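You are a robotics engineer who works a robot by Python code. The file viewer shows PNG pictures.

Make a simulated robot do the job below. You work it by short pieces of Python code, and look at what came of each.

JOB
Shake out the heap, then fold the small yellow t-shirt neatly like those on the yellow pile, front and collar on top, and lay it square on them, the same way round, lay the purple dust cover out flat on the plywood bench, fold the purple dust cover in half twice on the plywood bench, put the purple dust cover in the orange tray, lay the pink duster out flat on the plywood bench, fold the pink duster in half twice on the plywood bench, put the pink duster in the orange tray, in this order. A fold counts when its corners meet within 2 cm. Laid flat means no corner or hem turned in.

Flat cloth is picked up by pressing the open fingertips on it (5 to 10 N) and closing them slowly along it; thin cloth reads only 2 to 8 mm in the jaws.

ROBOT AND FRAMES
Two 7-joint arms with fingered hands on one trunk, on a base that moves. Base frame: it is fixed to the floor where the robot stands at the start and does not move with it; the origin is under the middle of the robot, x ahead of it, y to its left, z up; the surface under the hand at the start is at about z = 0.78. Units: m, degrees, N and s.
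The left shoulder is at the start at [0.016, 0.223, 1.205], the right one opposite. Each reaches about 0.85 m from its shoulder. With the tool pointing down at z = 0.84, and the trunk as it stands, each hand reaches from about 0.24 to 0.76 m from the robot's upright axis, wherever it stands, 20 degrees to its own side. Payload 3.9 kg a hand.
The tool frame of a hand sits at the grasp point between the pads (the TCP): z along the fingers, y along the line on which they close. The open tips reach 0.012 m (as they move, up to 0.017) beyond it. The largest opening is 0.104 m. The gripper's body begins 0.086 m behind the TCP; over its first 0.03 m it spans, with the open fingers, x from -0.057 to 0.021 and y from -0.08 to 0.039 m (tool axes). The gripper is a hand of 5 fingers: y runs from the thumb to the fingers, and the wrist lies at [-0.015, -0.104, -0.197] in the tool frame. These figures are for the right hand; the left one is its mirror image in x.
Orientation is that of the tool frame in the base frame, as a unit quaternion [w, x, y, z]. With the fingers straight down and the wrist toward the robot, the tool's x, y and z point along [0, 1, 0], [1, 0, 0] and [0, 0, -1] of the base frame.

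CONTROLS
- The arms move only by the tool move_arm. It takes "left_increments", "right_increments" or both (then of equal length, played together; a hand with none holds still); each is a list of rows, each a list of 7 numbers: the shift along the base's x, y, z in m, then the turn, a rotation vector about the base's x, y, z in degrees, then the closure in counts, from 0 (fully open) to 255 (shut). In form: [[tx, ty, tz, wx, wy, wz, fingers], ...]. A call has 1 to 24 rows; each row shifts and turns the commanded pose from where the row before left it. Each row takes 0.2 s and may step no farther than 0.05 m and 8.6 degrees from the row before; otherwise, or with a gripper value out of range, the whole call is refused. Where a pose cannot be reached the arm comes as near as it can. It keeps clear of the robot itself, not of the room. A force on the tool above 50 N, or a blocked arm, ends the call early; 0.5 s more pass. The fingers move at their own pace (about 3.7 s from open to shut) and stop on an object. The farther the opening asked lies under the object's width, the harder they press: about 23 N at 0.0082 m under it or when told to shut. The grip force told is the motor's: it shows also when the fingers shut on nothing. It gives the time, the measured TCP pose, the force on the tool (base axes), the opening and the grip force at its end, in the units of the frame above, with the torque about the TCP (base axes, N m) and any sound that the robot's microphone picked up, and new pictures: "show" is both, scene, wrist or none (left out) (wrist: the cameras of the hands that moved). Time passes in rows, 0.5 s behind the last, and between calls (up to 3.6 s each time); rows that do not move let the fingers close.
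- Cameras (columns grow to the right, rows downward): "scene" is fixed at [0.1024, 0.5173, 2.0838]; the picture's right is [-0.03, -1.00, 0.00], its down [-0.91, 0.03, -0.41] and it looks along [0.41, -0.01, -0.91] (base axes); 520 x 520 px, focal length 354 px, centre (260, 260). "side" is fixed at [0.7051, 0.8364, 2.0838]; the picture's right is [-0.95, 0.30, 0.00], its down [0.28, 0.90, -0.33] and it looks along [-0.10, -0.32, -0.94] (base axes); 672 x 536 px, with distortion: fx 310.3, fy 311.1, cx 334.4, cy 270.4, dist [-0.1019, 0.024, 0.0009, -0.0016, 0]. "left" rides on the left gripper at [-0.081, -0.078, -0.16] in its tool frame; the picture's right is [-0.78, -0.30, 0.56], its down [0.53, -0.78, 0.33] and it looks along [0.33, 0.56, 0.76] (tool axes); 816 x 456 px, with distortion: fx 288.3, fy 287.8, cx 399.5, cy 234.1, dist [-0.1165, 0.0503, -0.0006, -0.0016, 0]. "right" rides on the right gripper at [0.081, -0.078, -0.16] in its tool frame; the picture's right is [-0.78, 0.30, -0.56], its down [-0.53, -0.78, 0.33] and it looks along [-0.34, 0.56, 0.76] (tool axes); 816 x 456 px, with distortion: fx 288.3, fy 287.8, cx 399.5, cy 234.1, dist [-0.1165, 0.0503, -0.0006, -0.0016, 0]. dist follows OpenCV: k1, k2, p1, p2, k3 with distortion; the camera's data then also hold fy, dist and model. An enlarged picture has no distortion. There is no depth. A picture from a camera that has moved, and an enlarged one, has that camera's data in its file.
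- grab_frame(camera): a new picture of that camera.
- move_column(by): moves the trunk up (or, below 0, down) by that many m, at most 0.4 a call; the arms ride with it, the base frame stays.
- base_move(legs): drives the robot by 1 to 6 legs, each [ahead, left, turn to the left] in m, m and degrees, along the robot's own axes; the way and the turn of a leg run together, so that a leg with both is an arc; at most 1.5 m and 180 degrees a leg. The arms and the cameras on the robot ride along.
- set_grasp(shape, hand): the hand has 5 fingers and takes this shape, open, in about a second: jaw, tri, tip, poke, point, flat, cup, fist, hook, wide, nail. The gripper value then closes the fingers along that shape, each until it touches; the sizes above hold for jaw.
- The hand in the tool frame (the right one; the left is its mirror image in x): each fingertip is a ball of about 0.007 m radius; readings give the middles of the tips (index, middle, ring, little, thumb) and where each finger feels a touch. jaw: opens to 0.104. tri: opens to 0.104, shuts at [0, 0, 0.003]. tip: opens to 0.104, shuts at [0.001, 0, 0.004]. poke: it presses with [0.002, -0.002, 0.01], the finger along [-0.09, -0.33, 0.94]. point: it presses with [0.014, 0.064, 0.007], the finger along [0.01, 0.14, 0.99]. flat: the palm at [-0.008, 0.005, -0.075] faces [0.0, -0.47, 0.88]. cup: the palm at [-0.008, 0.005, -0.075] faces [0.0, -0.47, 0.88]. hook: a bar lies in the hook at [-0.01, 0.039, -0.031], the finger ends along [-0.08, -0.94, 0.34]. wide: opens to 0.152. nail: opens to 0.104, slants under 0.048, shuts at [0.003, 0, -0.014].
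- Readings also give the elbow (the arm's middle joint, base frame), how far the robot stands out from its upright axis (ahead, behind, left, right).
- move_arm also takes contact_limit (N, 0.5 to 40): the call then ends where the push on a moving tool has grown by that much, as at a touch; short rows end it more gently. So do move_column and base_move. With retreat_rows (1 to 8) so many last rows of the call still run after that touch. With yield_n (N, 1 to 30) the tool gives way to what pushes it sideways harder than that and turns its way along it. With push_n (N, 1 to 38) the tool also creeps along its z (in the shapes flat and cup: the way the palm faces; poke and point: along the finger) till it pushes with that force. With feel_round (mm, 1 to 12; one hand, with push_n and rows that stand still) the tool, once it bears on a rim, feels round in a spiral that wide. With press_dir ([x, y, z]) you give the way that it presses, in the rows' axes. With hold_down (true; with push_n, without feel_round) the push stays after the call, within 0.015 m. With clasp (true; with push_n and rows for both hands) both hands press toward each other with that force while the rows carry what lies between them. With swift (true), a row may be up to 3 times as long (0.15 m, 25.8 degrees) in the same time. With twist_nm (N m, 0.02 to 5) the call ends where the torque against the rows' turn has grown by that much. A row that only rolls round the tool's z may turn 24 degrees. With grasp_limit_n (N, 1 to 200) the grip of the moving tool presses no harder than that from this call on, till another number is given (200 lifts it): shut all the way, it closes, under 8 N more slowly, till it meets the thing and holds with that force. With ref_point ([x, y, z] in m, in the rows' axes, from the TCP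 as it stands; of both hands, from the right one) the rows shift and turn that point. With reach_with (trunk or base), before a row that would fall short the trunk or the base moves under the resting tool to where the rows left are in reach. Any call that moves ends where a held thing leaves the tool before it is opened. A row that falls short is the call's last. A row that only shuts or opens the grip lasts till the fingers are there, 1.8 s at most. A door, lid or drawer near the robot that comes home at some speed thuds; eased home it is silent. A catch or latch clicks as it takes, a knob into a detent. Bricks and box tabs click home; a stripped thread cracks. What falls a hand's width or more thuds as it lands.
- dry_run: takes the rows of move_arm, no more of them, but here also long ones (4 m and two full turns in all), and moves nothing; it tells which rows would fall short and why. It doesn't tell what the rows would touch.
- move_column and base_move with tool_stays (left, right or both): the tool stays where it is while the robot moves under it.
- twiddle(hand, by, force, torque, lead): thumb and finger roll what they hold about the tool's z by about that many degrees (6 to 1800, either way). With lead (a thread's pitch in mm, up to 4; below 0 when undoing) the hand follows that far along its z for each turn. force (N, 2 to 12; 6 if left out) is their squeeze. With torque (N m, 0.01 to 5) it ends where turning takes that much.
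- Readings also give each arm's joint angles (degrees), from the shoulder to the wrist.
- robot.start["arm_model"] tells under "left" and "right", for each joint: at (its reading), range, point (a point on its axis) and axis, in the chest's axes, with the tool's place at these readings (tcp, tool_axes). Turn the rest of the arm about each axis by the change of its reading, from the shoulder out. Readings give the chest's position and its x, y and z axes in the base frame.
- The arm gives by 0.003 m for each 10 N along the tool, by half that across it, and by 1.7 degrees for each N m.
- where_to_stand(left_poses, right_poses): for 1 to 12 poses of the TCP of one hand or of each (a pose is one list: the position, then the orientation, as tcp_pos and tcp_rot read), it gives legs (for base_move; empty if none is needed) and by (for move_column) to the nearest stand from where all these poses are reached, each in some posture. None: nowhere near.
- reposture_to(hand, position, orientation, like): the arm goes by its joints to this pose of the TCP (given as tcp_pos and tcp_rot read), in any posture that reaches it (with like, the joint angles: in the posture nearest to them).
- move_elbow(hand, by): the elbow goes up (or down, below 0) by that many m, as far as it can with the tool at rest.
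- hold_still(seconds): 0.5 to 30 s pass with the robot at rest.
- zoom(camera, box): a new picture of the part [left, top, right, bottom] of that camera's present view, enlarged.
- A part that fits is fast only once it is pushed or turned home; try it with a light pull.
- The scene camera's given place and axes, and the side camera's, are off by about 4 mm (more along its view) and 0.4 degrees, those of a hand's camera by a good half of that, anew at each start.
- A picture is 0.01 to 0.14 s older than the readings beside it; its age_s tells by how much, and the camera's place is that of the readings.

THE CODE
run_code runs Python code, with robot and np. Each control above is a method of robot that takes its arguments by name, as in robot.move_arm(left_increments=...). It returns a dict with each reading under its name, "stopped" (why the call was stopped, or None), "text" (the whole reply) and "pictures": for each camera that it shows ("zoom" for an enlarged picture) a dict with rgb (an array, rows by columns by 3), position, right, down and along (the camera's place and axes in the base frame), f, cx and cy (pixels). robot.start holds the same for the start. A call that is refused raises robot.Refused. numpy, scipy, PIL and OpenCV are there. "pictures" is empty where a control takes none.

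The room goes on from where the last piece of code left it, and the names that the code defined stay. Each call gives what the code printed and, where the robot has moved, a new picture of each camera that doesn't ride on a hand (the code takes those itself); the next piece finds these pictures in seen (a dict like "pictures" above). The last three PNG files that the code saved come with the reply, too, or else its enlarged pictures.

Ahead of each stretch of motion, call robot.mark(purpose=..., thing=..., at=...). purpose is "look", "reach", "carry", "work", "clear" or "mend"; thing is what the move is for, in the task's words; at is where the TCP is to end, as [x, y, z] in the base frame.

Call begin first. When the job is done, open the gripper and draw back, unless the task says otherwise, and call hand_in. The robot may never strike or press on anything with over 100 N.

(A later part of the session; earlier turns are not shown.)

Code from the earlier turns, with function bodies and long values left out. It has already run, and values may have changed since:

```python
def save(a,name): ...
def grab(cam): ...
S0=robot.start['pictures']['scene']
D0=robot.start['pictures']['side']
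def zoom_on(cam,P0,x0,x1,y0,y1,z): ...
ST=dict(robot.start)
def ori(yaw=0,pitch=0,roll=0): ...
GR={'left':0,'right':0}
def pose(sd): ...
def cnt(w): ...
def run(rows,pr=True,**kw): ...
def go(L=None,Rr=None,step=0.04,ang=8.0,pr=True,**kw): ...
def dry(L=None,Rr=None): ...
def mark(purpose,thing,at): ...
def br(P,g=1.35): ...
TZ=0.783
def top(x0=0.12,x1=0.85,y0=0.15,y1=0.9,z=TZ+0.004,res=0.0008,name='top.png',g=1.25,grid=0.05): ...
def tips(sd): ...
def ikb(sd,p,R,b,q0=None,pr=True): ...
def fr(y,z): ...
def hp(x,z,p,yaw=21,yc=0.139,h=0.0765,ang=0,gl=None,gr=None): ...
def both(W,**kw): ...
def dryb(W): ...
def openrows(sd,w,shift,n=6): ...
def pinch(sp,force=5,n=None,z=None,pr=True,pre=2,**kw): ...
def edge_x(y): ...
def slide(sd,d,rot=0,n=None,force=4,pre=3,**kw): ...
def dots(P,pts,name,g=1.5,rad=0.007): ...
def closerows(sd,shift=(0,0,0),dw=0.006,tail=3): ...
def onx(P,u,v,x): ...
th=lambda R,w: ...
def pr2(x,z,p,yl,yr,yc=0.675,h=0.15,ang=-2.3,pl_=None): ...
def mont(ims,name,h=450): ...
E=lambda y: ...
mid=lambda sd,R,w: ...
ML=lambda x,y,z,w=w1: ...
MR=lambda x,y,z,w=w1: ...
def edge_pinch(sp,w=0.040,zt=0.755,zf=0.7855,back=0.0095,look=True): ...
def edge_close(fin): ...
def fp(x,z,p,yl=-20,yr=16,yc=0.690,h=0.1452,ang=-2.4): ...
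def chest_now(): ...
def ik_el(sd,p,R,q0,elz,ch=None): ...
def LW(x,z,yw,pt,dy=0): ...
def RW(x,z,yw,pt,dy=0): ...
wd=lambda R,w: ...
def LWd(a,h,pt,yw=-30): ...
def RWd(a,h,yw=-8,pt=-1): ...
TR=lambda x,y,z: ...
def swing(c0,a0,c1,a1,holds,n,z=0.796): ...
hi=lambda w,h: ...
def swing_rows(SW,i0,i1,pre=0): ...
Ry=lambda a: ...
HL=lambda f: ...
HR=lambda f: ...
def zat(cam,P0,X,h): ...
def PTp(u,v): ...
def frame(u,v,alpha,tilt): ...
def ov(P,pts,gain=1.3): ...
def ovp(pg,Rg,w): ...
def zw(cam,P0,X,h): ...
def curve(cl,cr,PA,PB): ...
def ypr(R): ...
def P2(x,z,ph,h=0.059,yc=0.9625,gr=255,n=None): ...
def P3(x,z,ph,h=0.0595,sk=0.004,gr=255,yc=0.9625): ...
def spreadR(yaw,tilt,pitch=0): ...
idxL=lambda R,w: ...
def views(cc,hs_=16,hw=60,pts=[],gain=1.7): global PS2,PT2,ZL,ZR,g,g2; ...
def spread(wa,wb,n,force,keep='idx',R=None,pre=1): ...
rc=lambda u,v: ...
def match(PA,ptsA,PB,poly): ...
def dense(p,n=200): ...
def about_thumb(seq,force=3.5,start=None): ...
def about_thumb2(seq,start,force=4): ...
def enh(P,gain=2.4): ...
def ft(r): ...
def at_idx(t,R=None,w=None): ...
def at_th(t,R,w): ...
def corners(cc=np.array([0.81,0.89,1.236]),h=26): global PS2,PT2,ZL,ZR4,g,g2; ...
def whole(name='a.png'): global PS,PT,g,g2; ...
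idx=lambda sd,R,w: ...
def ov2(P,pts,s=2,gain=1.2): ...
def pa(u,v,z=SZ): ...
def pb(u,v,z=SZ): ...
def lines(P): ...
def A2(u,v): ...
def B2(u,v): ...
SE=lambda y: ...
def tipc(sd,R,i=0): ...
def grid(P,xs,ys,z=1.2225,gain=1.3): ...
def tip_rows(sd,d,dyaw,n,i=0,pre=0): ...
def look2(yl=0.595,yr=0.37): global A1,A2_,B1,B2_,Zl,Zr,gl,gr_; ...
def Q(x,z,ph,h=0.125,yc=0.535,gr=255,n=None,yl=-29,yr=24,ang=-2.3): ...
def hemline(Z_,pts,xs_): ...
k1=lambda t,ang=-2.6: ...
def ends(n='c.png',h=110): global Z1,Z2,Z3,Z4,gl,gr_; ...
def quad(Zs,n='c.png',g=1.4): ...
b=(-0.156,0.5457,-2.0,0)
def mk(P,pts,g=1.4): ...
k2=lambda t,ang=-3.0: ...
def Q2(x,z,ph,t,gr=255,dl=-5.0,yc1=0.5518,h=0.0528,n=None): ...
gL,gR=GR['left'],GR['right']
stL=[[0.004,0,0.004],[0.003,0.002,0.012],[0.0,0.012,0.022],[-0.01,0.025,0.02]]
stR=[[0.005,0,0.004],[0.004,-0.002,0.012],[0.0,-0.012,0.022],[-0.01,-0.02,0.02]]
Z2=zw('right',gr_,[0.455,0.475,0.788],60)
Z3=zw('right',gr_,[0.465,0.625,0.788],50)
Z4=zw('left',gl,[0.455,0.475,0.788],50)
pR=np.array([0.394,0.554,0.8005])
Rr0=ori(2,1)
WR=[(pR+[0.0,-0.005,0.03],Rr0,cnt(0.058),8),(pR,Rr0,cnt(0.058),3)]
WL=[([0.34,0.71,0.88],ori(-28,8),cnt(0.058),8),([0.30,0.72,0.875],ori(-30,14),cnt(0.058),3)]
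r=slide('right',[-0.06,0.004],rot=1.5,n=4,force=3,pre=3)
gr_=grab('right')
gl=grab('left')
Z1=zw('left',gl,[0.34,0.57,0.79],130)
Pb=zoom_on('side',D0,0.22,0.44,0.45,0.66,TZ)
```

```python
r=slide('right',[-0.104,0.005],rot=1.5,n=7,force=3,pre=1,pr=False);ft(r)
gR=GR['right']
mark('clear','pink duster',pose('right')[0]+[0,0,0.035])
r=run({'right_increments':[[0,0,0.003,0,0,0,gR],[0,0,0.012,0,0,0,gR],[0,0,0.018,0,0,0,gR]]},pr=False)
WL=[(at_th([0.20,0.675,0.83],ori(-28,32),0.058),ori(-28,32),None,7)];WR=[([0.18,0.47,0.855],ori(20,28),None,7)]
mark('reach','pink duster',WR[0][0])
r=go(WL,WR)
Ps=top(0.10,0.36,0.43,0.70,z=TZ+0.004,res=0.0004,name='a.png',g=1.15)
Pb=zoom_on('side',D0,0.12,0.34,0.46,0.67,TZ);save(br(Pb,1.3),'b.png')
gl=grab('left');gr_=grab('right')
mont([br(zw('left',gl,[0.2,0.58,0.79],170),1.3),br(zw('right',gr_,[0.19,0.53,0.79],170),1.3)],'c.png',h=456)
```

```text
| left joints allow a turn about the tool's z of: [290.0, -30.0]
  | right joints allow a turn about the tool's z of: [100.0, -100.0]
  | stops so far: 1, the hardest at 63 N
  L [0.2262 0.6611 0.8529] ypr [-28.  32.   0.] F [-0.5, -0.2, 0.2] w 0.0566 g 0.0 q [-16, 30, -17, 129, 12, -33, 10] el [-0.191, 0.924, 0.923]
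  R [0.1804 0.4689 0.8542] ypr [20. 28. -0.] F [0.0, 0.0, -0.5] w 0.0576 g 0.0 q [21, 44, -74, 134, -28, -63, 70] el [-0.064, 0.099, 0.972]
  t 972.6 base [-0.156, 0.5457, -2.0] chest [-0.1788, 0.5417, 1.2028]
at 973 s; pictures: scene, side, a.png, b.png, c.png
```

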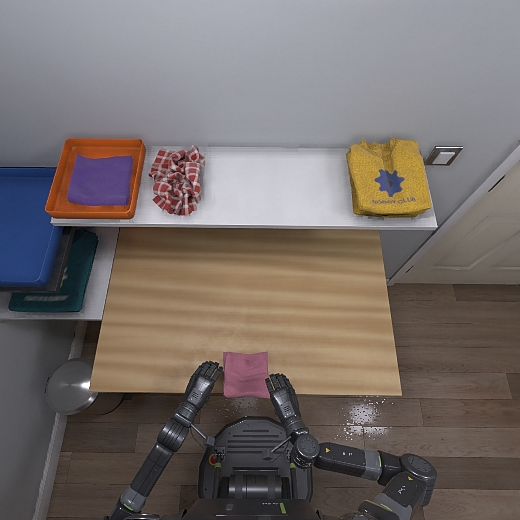

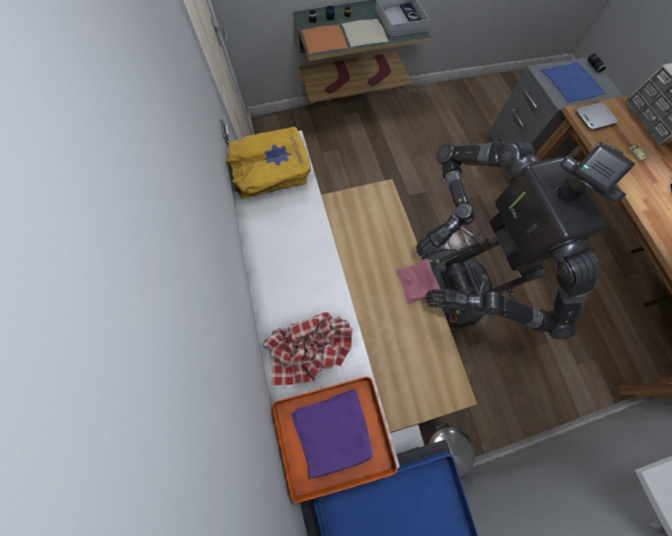

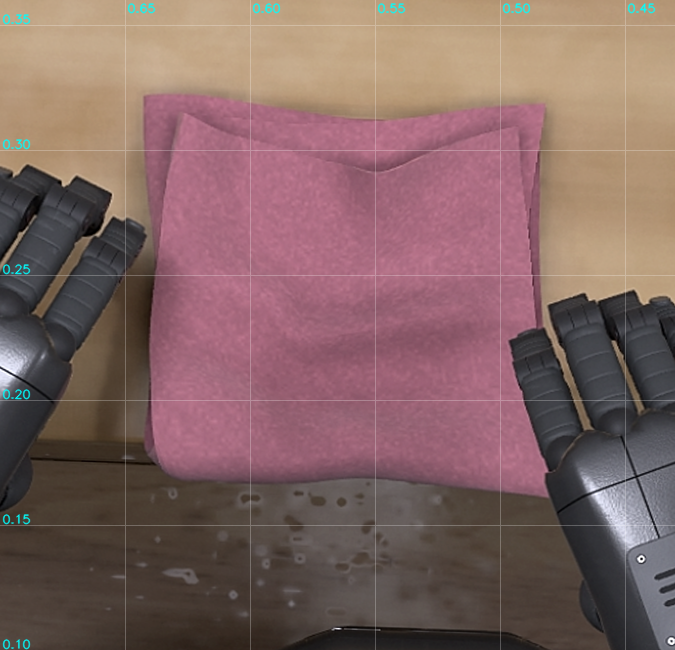

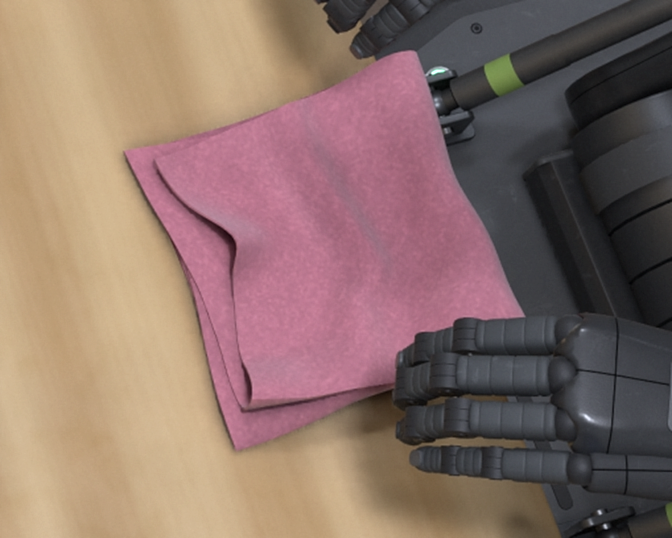

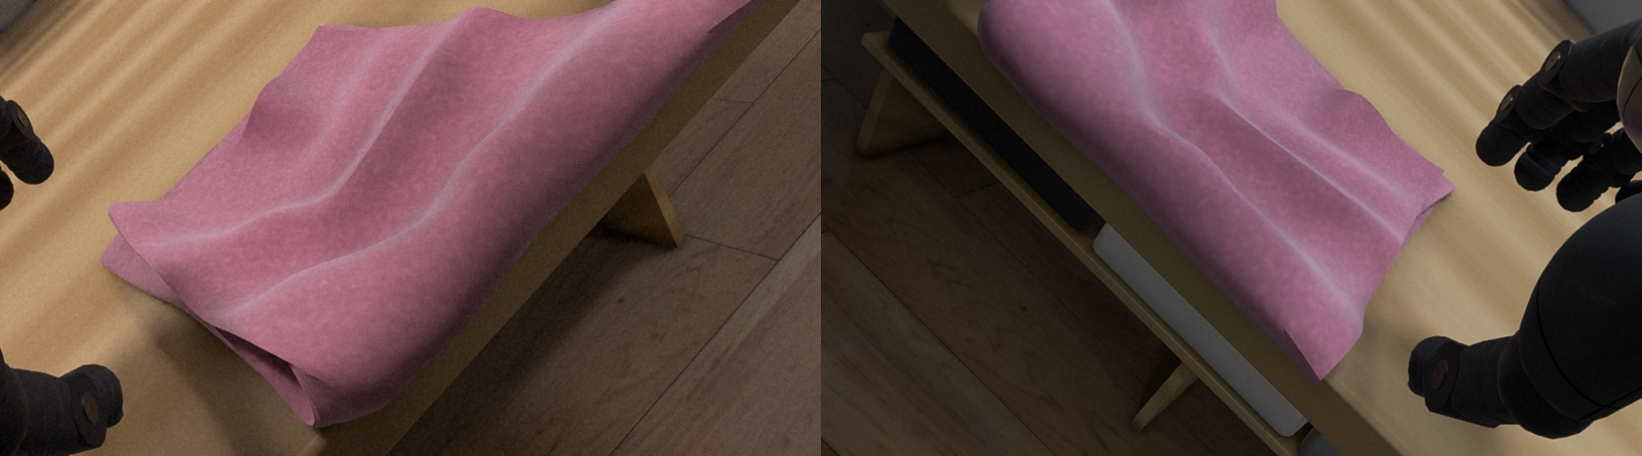

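```python
RL=ori(-26,58);RR=ori(23,58);w_=0.08
tL=np.array([0.208,0.588,0.818]);tR=np.array([0.204,0.533,0.818])
pL=tL-idx('left',RL,w_);pR=tR-idx('right',RR,w_)
WL=[(at_th([0.14,0.645,0.80],ori(-27,50),0.07),ori(-27,50),cnt(0.07),5),(at_th([0.14,0.625,0.752],RL,w_),RL,cnt(w_),4),(pL,RL,cnt(w_),3)]
WR=[(at_th([0.13,0.475,0.80],ori(22,47),0.07),ori(22,47),cnt(0.07),5),(at_th([0.135,0.497,0.752],RR,w_),RR,cnt(w_),4),(pR,RR,cnt(w_),3)]
dry([w[:3] for w in WL],[w[:3] for w in WR])
mark('reach','pink duster',pL)
r=go(WL,WR);ft(r)
for sd in('left','right'): print(np.round(tips(sd),3).tolist())
gl=grab('left');gr_=grab('right')
Z1=zw('left',gl,[0.18,0.60,0.785],110);Z2=zw('right',gr_,[0.17,0.52,0.785],110);Z3=zw('right',gr_,[0.18,0.61,0.785],110);Z4=zw('left',gl,[0.17,0.50,0.785],110)
quad([Z1,Z2,Z3,Z4],g=1.2)
```

```text
every row is in reach
  | left joints allow a turn about the tool's z of: [260.0, -30.0]
  | right joints allow a turn about the tool's z of: [80.0, -70.0]
  | stops so far: 1, the hardest at 63 N
  L [0.1855 0.6054 0.7794] ypr [-26.  58.   0.] F [-0.6, -0.1, 0.4] w 0.0792 g 0.2 q [-27, 13, -20, 102, 0, 23, 2] el [-0.261, 0.835, 0.91]
  R [0.1802 0.5167 0.7808] ypr [23. 58.  0.] F [0.5, 0.1, -0.6] w 0.0814 g 0.2 q [9, 33, -78, 100, -97, -54, 120] el [-0.106, 0.152, 0.922]
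  t 975.7 base [-0.156, 0.5457, -2.0] chest [-0.1798, 0.5414, 1.2028]
[[0.208, 0.587, 0.817], [0.216, 0.603, 0.817], [0.22, 0.62, 0.819], [0.215, 0.638, 0.826], [0.165, 0.616, 0.737]]
[[0.204, 0.533, 0.818], [0.211, 0.517, 0.819], [0.216, 0.501, 0.821], [0.21, 0.482, 0.827], [0.159, 0.507, 0.739]]
at 976 s; pictures: scene, side, c.png
```

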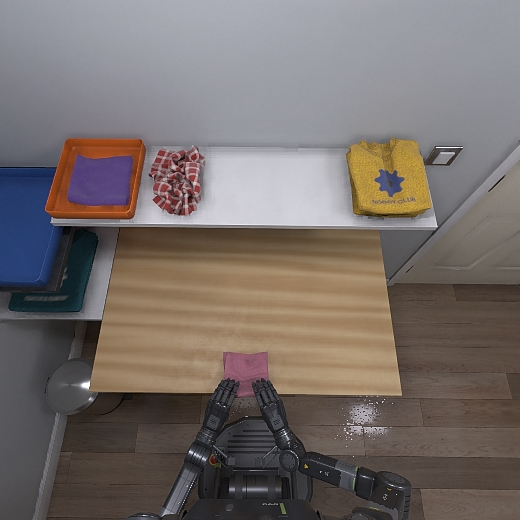

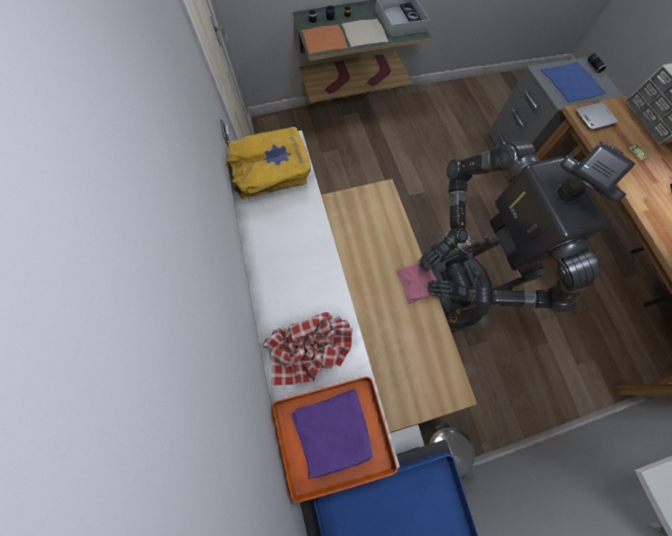

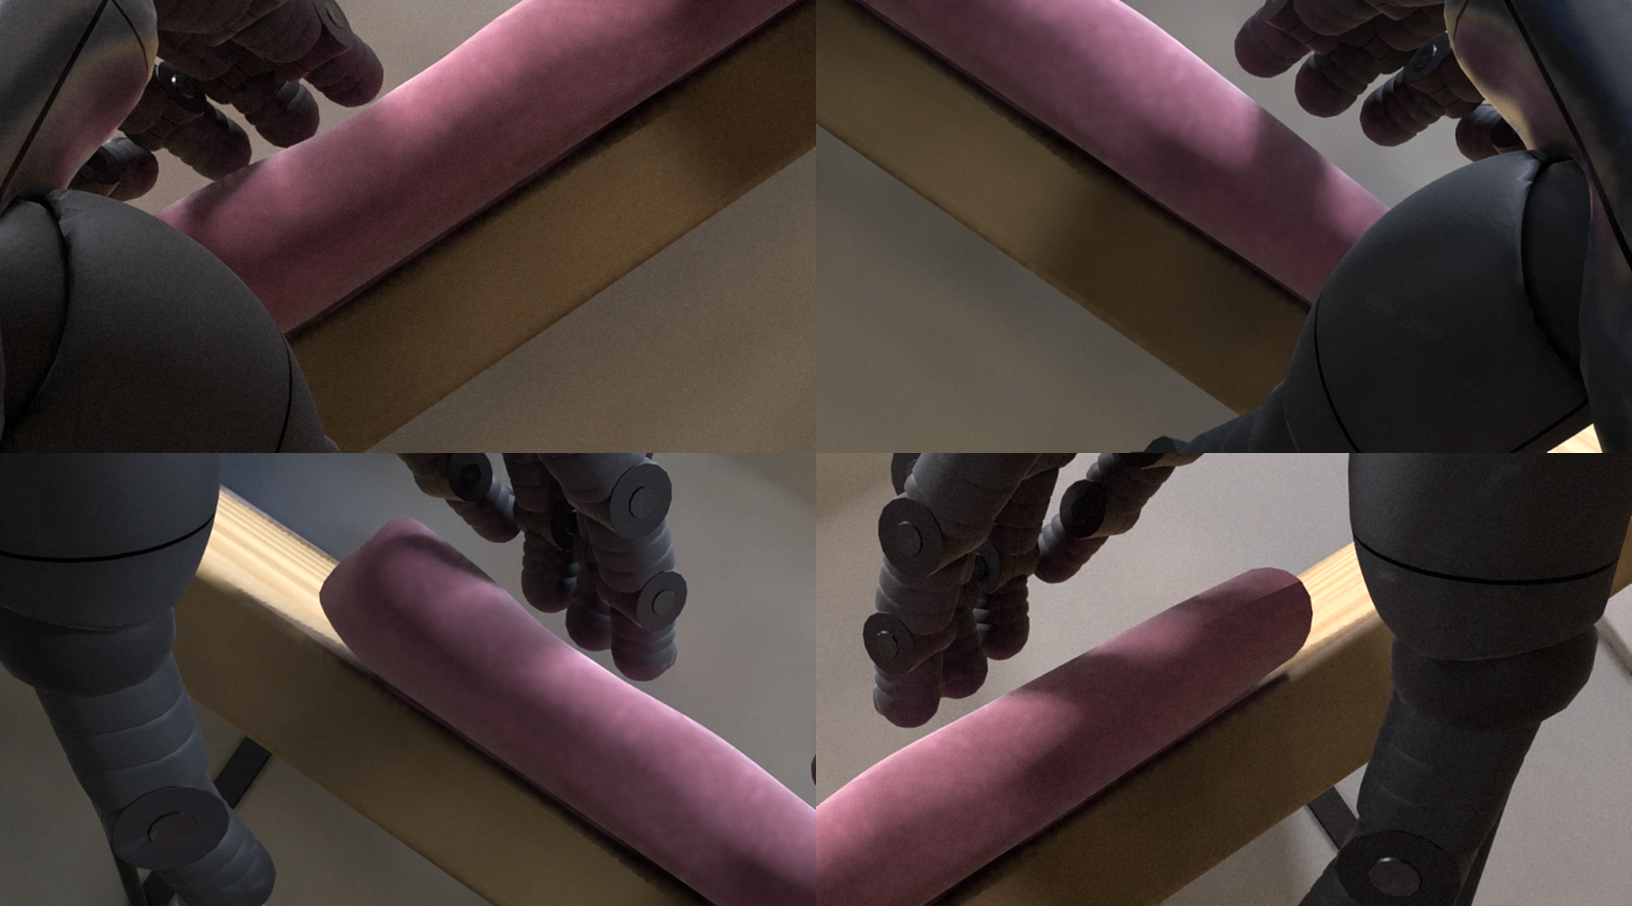

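```python
gL,gR=GR['left'],GR['right']
mark('carry','pink duster',pose('left')[0]+[-0.014,0,-0.024])
r=run({'left_increments':[[0,0,-0.008,0,0,0,gL]]*3,'right_increments':[[0,0,-0.0083,0,0,0,gR]]*3},pr=False)
rows={'left_increments':tip_rows('left',[-0.014,0.0005],0,2,pre=2),'right_increments':tip_rows('right',[-0.014,0.0005],0,2,pre=2)}
r=run(rows,push_n=3,press_dir=[0,0,-1]);ft(r)
for sd in('left','right'): print(np.round(tips(sd),3).tolist())
r=run({'left_increments':[[0,0,0.013,0,0,0,gL]]*2,'right_increments':[[0,0,0.013,0,0,0,gR]]*2},pr=False)
w_=0.068;yL,yR=0.614,0.510
preL=at_th([E(yL)-0.0085,yL,0.752],RL,w_);preR=at_th([E(yR)-0.0085,yR,0.752],RR,w_)
mark('reach','pink duster',preL)
r=go([(preL,RL,cnt(w_),3)],[(preR,RR,cnt(w_),3)])
for sd in('left','right'): print(np.round(tips(sd),3).tolist())
gl=grab('left');gr_=grab('right')
Z1=zw('left',gl,[0.17,0.60,0.785],110);Z2=zw('right',gr_,[0.165,0.52,0.785],110);Z3=zw('right',gr_,[0.17,0.61,0.785],110);Z4=zw('left',gl,[0.165,0.50,0.785],110)
quad([Z1,Z2,Z3,Z4],g=1.3)
Ps=top(0.10,0.36,0.43,0.70,z=TZ+0.004,res=0.0004,name='a.png',g=1.15)
```

```text
| left joints allow a turn about the tool's z of: [260.0, -30.0]
  | right joints allow a turn about the tool's z of: [80.0, -70.0]
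  | stops so far: 1, the hardest at 63 N
  L [0.1713 0.6063 0.7529] ypr [-26.  58.  -0.] F [-0.2, 0.2, 1.2] w 0.0794 g 0.0 q [-27, 12, -20, 97, -1, 29, 1] el [-0.264, 0.831, 0.911]
  R [0.1657 0.5171 0.7507] ypr [23. 58.  0.] F [1.0, -0.4, 1.9] w 0.0823 g 0.1 q [8, 31, -80, 94, -101, -57, 125] el [-0.111, 0.162, 0.915]
  t 978.2 base [-0.1559, 0.5457, -2.0] chest [-0.1799, 0.5414, 1.2028]
[[0.195, 0.589, 0.79], [0.202, 0.604, 0.79], [0.206, 0.62, 0.793], [0.201, 0.639, 0.799], [0.151, 0.617, 0.71]]
[[0.19, 0.534, 0.789], [0.197, 0.519, 0.79], [0.202, 0.502, 0.791], [0.195, 0.482, 0.797], [0.144, 0.507, 0.709]]
  | left joints allow a turn about the tool's z of: [260.0, -30.0]
  | right joints allow a turn about the tool's z of: [80.0, -60.0]
  | stops so far: 1, the hardest at 63 N
  L [0.1859 0.6053 0.7878] ypr [-26.  58.  -0.] F [-0.8, 0.1, 0.3] w 0.0667 g 0.1 q [-27, 13, -20, 104, 0, 22, 2] el [-0.263, 0.837, 0.912]
  R [0.1819 0.5183 0.7885] ypr [23. 58.  0.] F [0.1, 0.2, -1.1] w 0.0689 g 0.2 q [9, 33, -77, 101, -96, -54, 118] el [-0.108, 0.153, 0.921]
  t 980.2 base [-0.1559, 0.5457, -2.0] chest [-0.1795, 0.5415, 1.2028]
[[0.206, 0.589, 0.82], [0.214, 0.604, 0.821], [0.218, 0.621, 0.823], [0.214, 0.638, 0.828], [0.169, 0.614, 0.751]]
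[[0.202, 0.533, 0.821], [0.209, 0.518, 0.821], [0.214, 0.501, 0.824], [0.208, 0.484, 0.829], [0.164, 0.511, 0.751]]
at 980 s; pictures: scene, side, c.png, a.png
```

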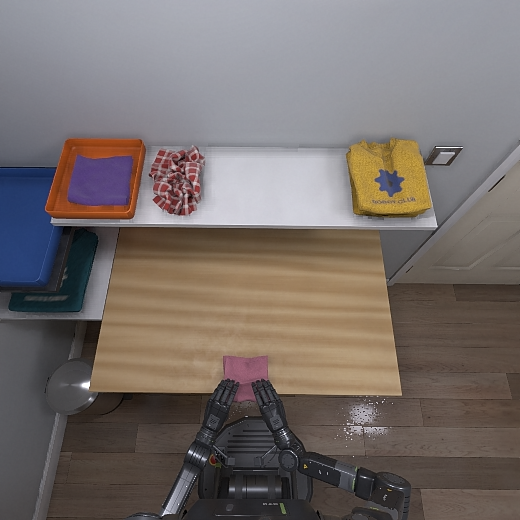

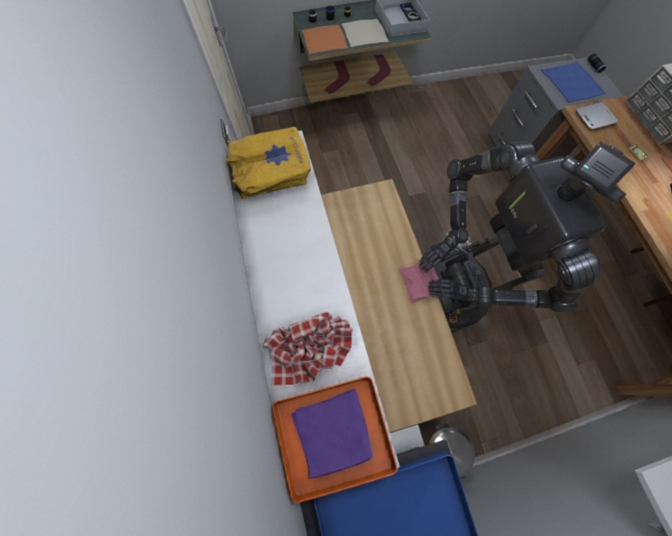

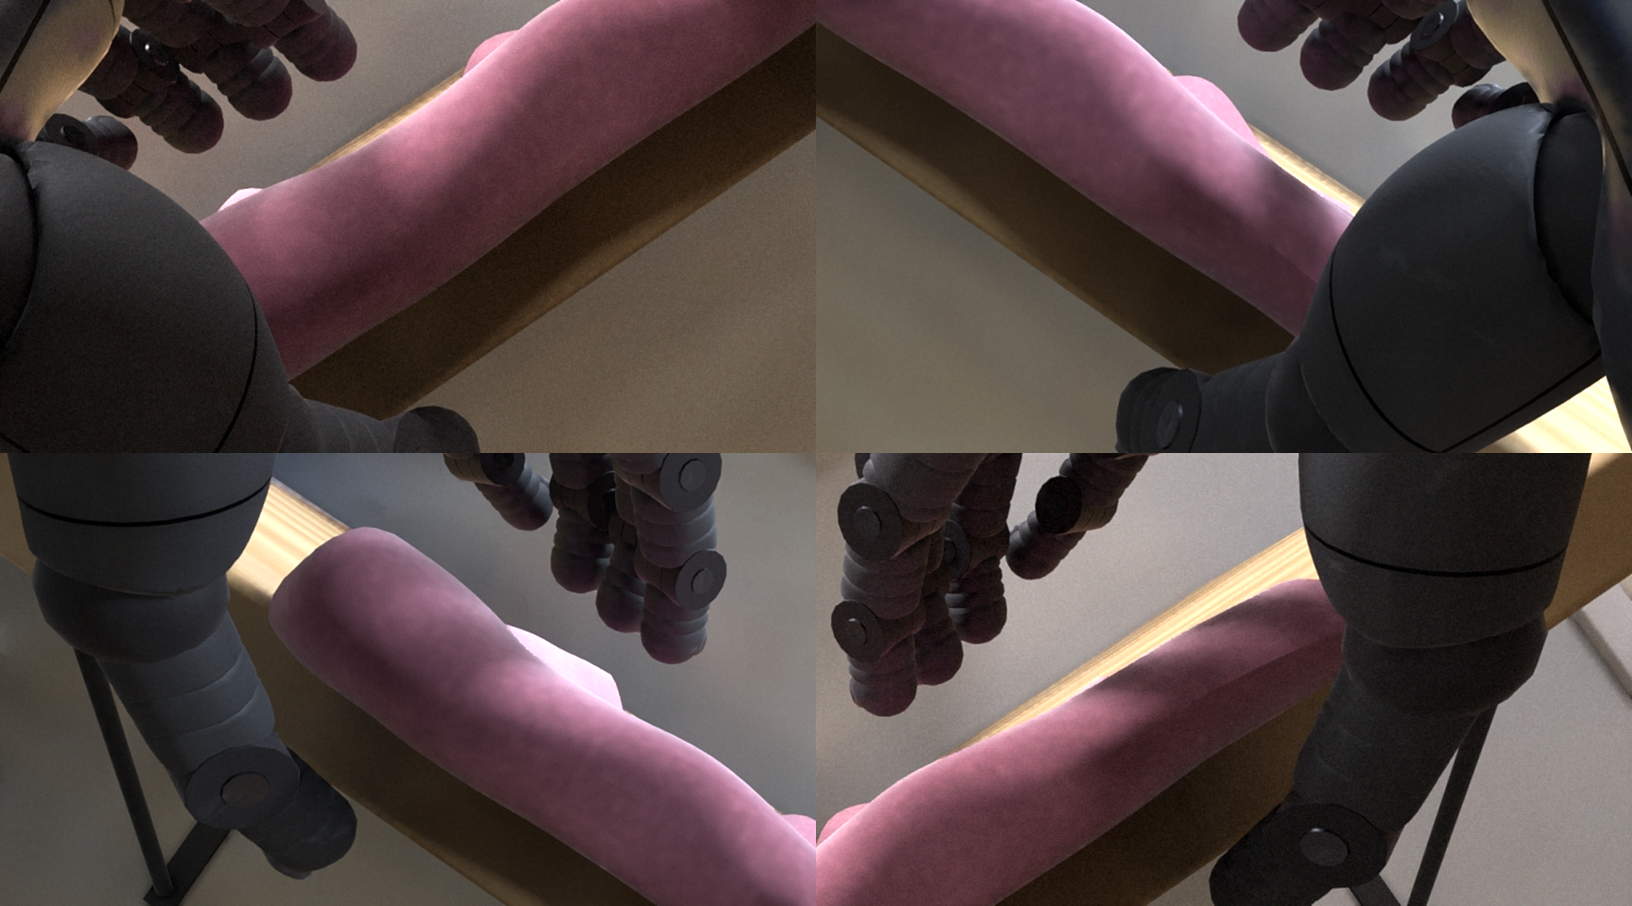

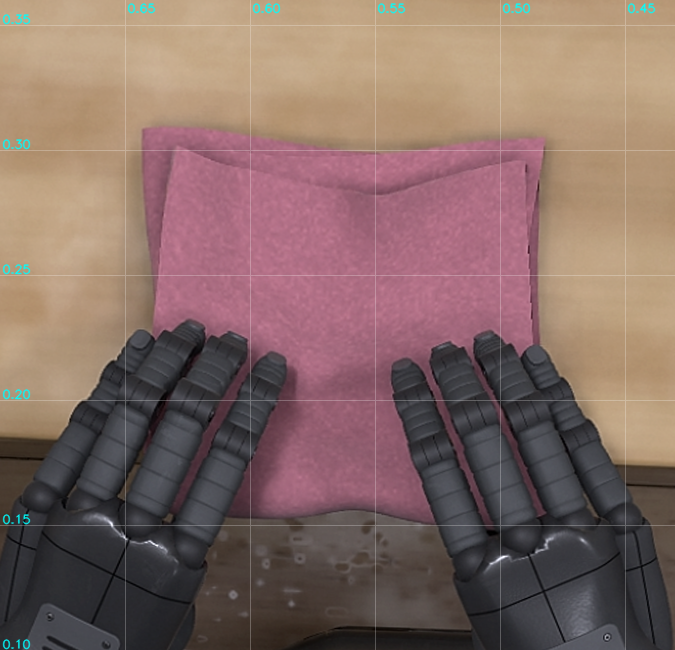

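```python
W_={}
for sd,y,R in(('left',yL,RL),('right',yR,RR)):
    f=at_th([E(y)-0.0078,y,0.785],R,0.004);iy=(f+idx(sd,R,0.004))[1]
    A=np.array([E(y)-0.0055,iy,0.812])-idx(sd,R,0.04);B=np.array([E(y)-0.001,iy,0.797])-idx(sd,R,0.014)
    print(sd,(A+th(R,0.04)).round(3),(B+th(R,0.014)).round(3),(f+th(R,0.004)).round(3))
    W_[sd]=[(A,R,cnt(0.04),5),(B,R,cnt(0.014),5),(f,R,255,3),(f,R,255,4)]
mark('reach','pink duster',W_['left'][-1][0])
r=go(W_['left'],W_['right']);ft(r)
for sd in('left','right'): print(np.round(tips(sd),3).tolist())
ends(h=100)
Ps=top(0.10,0.36,0.43,0.70,z=TZ+0.004,res=0.0004,name='a.png',g=1.15)
```

```text
left [0.147 0.622 0.767] [0.164 0.616 0.774] [0.169 0.614 0.785]
right [0.142 0.503 0.767] [0.159 0.508 0.774] [0.164 0.51  0.785]
  | left joints allow a turn about the tool's z of: [260.0, -30.0]
  | right joints allow a turn about the tool's z of: [70.0, -60.0]
  | stops so far: 1, the hardest at 63 N
  L [0.1708 0.6133 0.7946] ypr [-26.  58.   0.] F [-0.8, -0.2, 0.8] w 0.0055 g 23.0 q [-30, 15, -19, 107, 0, 22, 2] el [-0.277, 0.844, 0.921]
  R [0.1666 0.5099 0.7939] ypr [23. 58.  0.] F [0.4, 0.1, -0.4] w 0.0029 g 23.5 q [7, 35, -77, 104, -97, -55, 117] el [-0.119, 0.144, 0.925]
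  t 984.2 base [-0.1559, 0.5457, -2.0] chest [-0.1799, 0.5415, 1.2028]
[[0.176, 0.602, 0.802], [0.184, 0.619, 0.802], [0.185, 0.636, 0.799], [0.185, 0.655, 0.807], [0.168, 0.61, 0.791]]
[[0.171, 0.521, 0.799], [0.179, 0.502, 0.799], [0.179, 0.485, 0.797], [0.176, 0.467, 0.804], [0.164, 0.511, 0.787]]
at 984 s; pictures: scene, side, c.png, a.png
```

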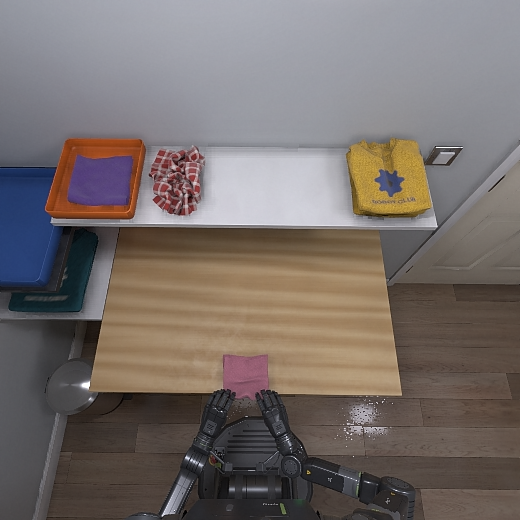

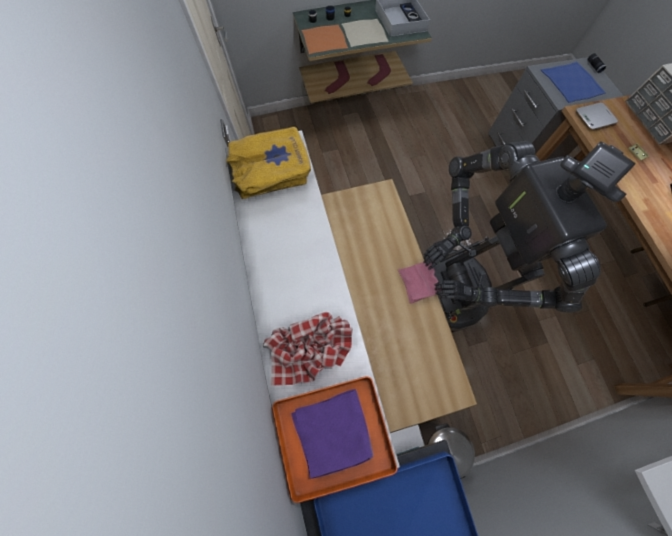

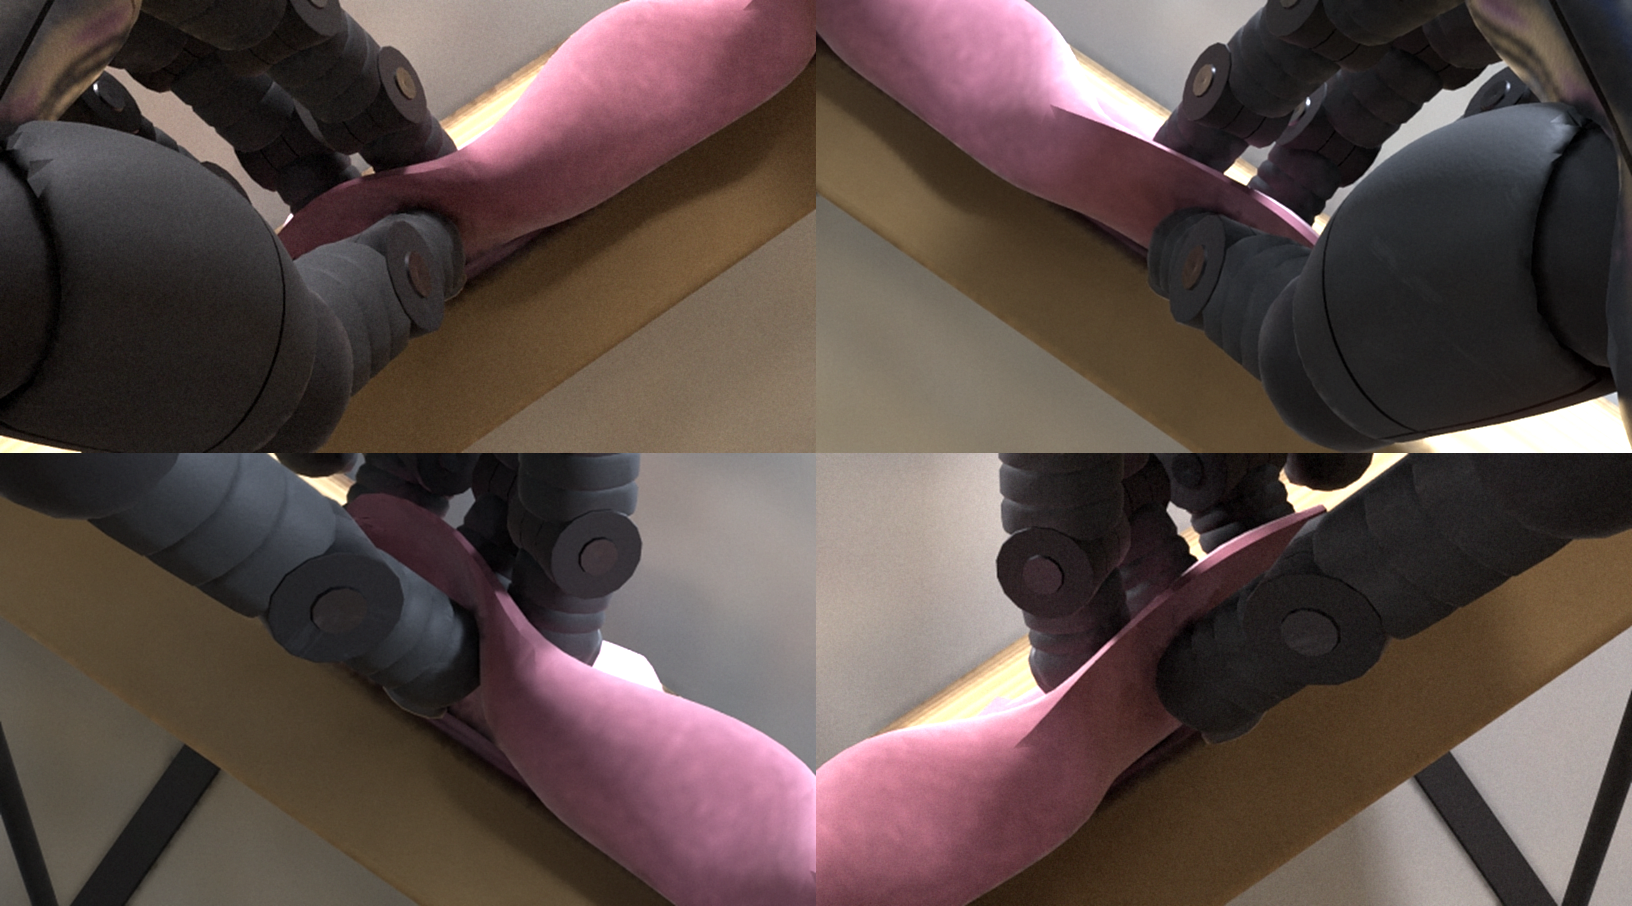

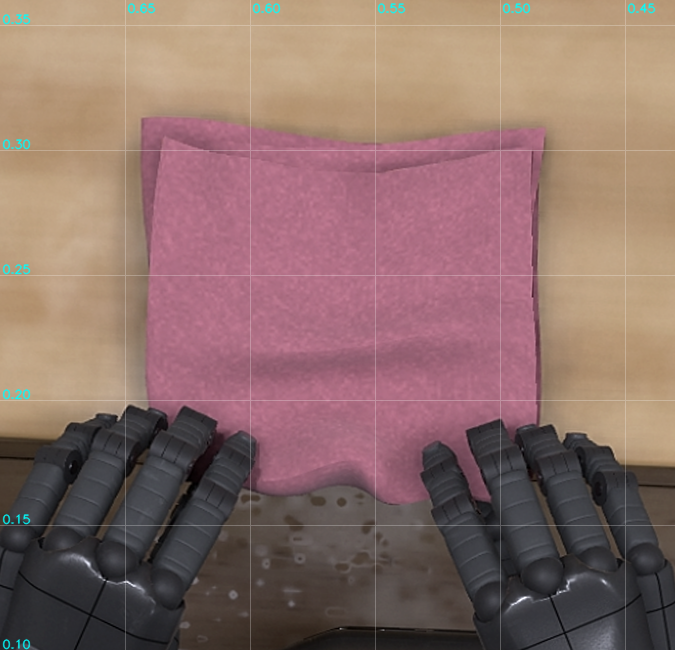

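```python
def Q3(x,z,ph,yc,h=0.053,gr=255,n=None,ang=-2.3):
    a=np.radians(ang);e=np.array([-np.sin(a),np.cos(a),0]);c=np.array([x,yc,z])
    L=(c+e*h,Ry(ph)@RL,gr);R=(c-e*h,Ry(ph)@RR,gr)
    return (L+(n,),R+(n,)) if n else (L,R)
C1=[Q3(0.185,0.825,6,0.5616,h=0.0522),Q3(0.225,0.885,16,0.561),Q3(0.27,0.96,20,0.562),Q3(0.30,1.12,12,0.62),Q3(0.30,1.25,6,0.68),Q3(0.30,1.35,4,0.70)]
dryb(C1)
for i,sd in enumerate(('left','right')):
    q=np.array(ST[sd+'_joint angles'])
    for w in C1: q=ikb(sd,w[i][0],w[i][1],b,q0=q)
    for w in [Q3(0.82,1.41,2,0.96),Q3(0.78,1.34,10,0.96),Q3(0.71,1.275,32,0.963)]: q=ikb(sd,w[i][0],w[i][1],(0.06,0.774,-2.3,0.075),q0=q)
Pt=top(0.60,0.92,0.82,1.12,z=1.232,res=0.0005,name='a.png',g=1.1)
Pb=zoom_on('side',D0,0.62,0.89,0.84,1.09,1.23);save(br(Pb,1.2),'b.png')
```

```text
every row is in reach
l [0.187 0.614 0.825] [-29, 17, -19, 116, 4, 7, 3] err 0.0 0.0 el [-0.27  0.85  0.92] wr [-0.    0.72  0.86]
l [0.227 0.614 0.885] [-19, 19, -18, 129, 5, -23, 12] err 0.0 0.0 el [-0.22  0.86  0.9 ] wr [0.05 0.72 0.95]
l [0.272 0.615 0.96 ] [-1, 23, -20, 134, 10, -46, 22] err 0.0 0.0 el [-0.12  0.88  0.9 ] wr [0.1  0.73 1.04]
l [0.302 0.673 1.12 ] [21, 37, -10, 140, 29, -59, 29] err 0.0 0.0 el [-0.02  0.95  0.96] wr [0.12 0.78 1.18]
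l [0.302 0.733 1.25 ] [38, 54, -2, 137, 50, -59, 33] err 0.0 0.0 el [0.01 1.02 1.06] wr [0.11 0.84 1.29]
l [0.302 0.753 1.35 ] [63, 61, -12, 127, 62, -61, 34] err 0.0 0.0 el [0.03 1.04 1.14] wr [0.11 0.86 1.38]
l [0.822 1.013 1.41 ] [84, 29, -27, 53, 75, -40, -27] err 0.0 0.0 el [0.38 1.13 1.26] wr [0.63 1.12 1.43]
l [0.782 1.013 1.34 ] [73, 36, -28, 70, 69, -44, -10] err 0.0 0.0 el [0.35 1.17 1.21] wr [0.59 1.12 1.39]
l [0.712 1.016 1.275] [71, 45, -32, 81, 71, -62, 9] err 0.0 0.0 el [0.32 1.2  1.21] wr [0.56 1.13 1.39]
r [0.183 0.509 0.825] [4, 36, -68, 114, -82, -45, 104] err 0.0 0.0 el [-0.13  0.14  0.93] wr [-0.01  0.41  0.86]
r [0.223 0.508 0.885] [10, 35, -59, 126, -42, -45, 74] err 0.0 0.0 el [-0.1   0.14  0.93] wr [0.04 0.41 0.96]
r [0.268 0.509 0.96 ] [24, 33, -54, 131, -14, -56, 59] err 0.0 0.0 el [-0.03  0.15  0.94] wr [0.09 0.41 1.04]
r [0.298 0.567 1.12 ] [46, 16, -53, 131, -5, -76, 50] err 0.0 0.0 el [0.08 0.23 0.99] wr [0.11 0.47 1.18]
r [0.298 0.627 1.25 ] [69, 3, -54, 123, 1, -88, 52] err 0.0 0.0 el [0.16 0.3  1.09] wr [0.1  0.53 1.29]
r [0.298 0.647 1.35 ] [90, 2, -54, 113, 13, -89, 58] err 0.0 0.0 el [0.18 0.31 1.21] wr [0.1  0.55 1.38]
r [0.818 0.907 1.41 ] [105, -22, -59, 8, 38, -14, 27] err 0.02 1.3 el [0.36 0.67 1.36] wr [0.62 0.79 1.43]
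r [0.778 0.907 1.34 ] [92, -8, -64, 48, 21, -37, 52] err 0.0 0.0 el [0.39 0.59 1.29] wr [0.58 0.81 1.39]
r [0.708 0.91  1.275] [91, -4, -65, 62, 38, -58, 53] err 0.0 0.0 el [0.39 0.57 1.28] wr [0.55 0.81 1.39]
at 984 s; pictures: scene, side, a.png, b.png
```

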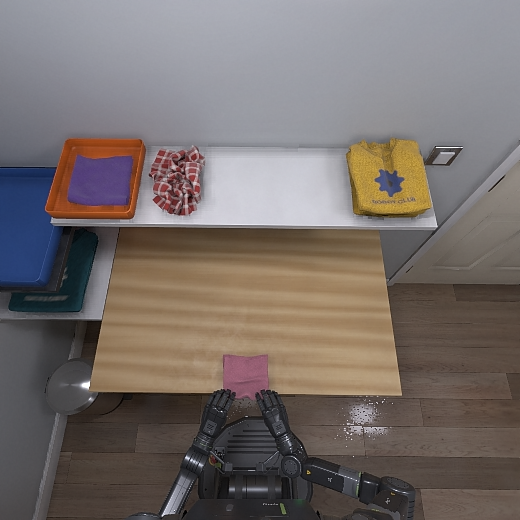

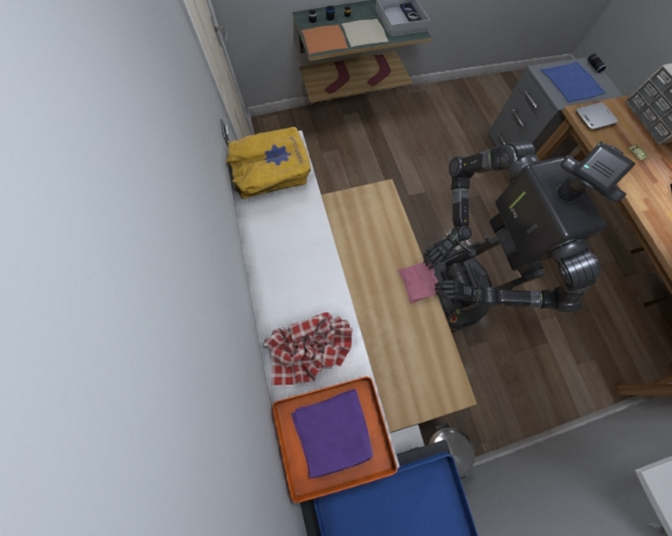

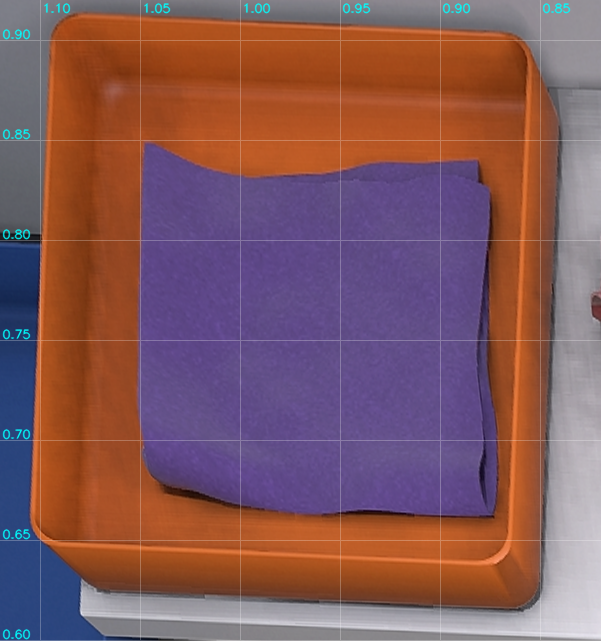

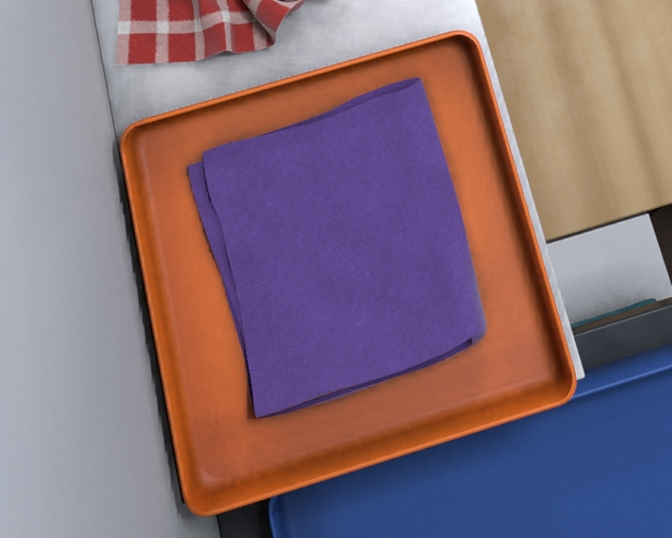

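```python
C1=[Q3(0.185,0.825,6,0.5616,h=0.0522),Q3(0.225,0.885,14,0.561),Q3(0.27,0.96,16,0.562),Q3(0.30,1.12,12,0.60),Q3(0.30,1.25,8,0.645),Q3(0.30,1.36,6,0.668)]
dryb(C1)
mark('carry','pink duster',C1[-1][0][0])
r=both(C1,step=0.032,ang=5)
gl=grab('left');gr_=grab('right')
mont([br(gl,1.5),br(gr_,1.5)],'c.png',h=456)
Pb=zoom_on('side',D0,0.26,0.38,0.57,0.76,1.27);save(br(Pb,1.5),'b.png')
Pa=zoom_on('scene',S0,0.26,0.38,0.57,0.76,1.27);save(br(Pa,1.5),'a.png')
```

```text
every row is in reach
  | left joints allow a turn about the tool's z of: [210.0, -120.0]
  | right joints allow a turn about the tool's z of: [40.0, -230.0]
  | stops so far: 1, the hardest at 63 N
  L [0.3035 0.7223 1.3596] ypr [-23.  53.  -4.] F [-0.4, -2.1, -0.2] w 0.0036 g 22.9 q [67, 32, -2, 127, 51, -89, 24] el [0.138, 0.928, 1.109]
  R [0.3    0.6175 1.3595] ypr [20. 52.  3.] F [0.4, 1.8, -0.8] w 0.0 g 22.9 q [93, 8, -52, 115, 22, -90, 59] el [0.18, 0.278, 1.226]
  t 989.4 base [-0.156, 0.5457, -2.0] chest [-0.1763, 0.5433, 1.2035]
at 990 s; pictures: scene, side, c.png, b.png, a.png
```

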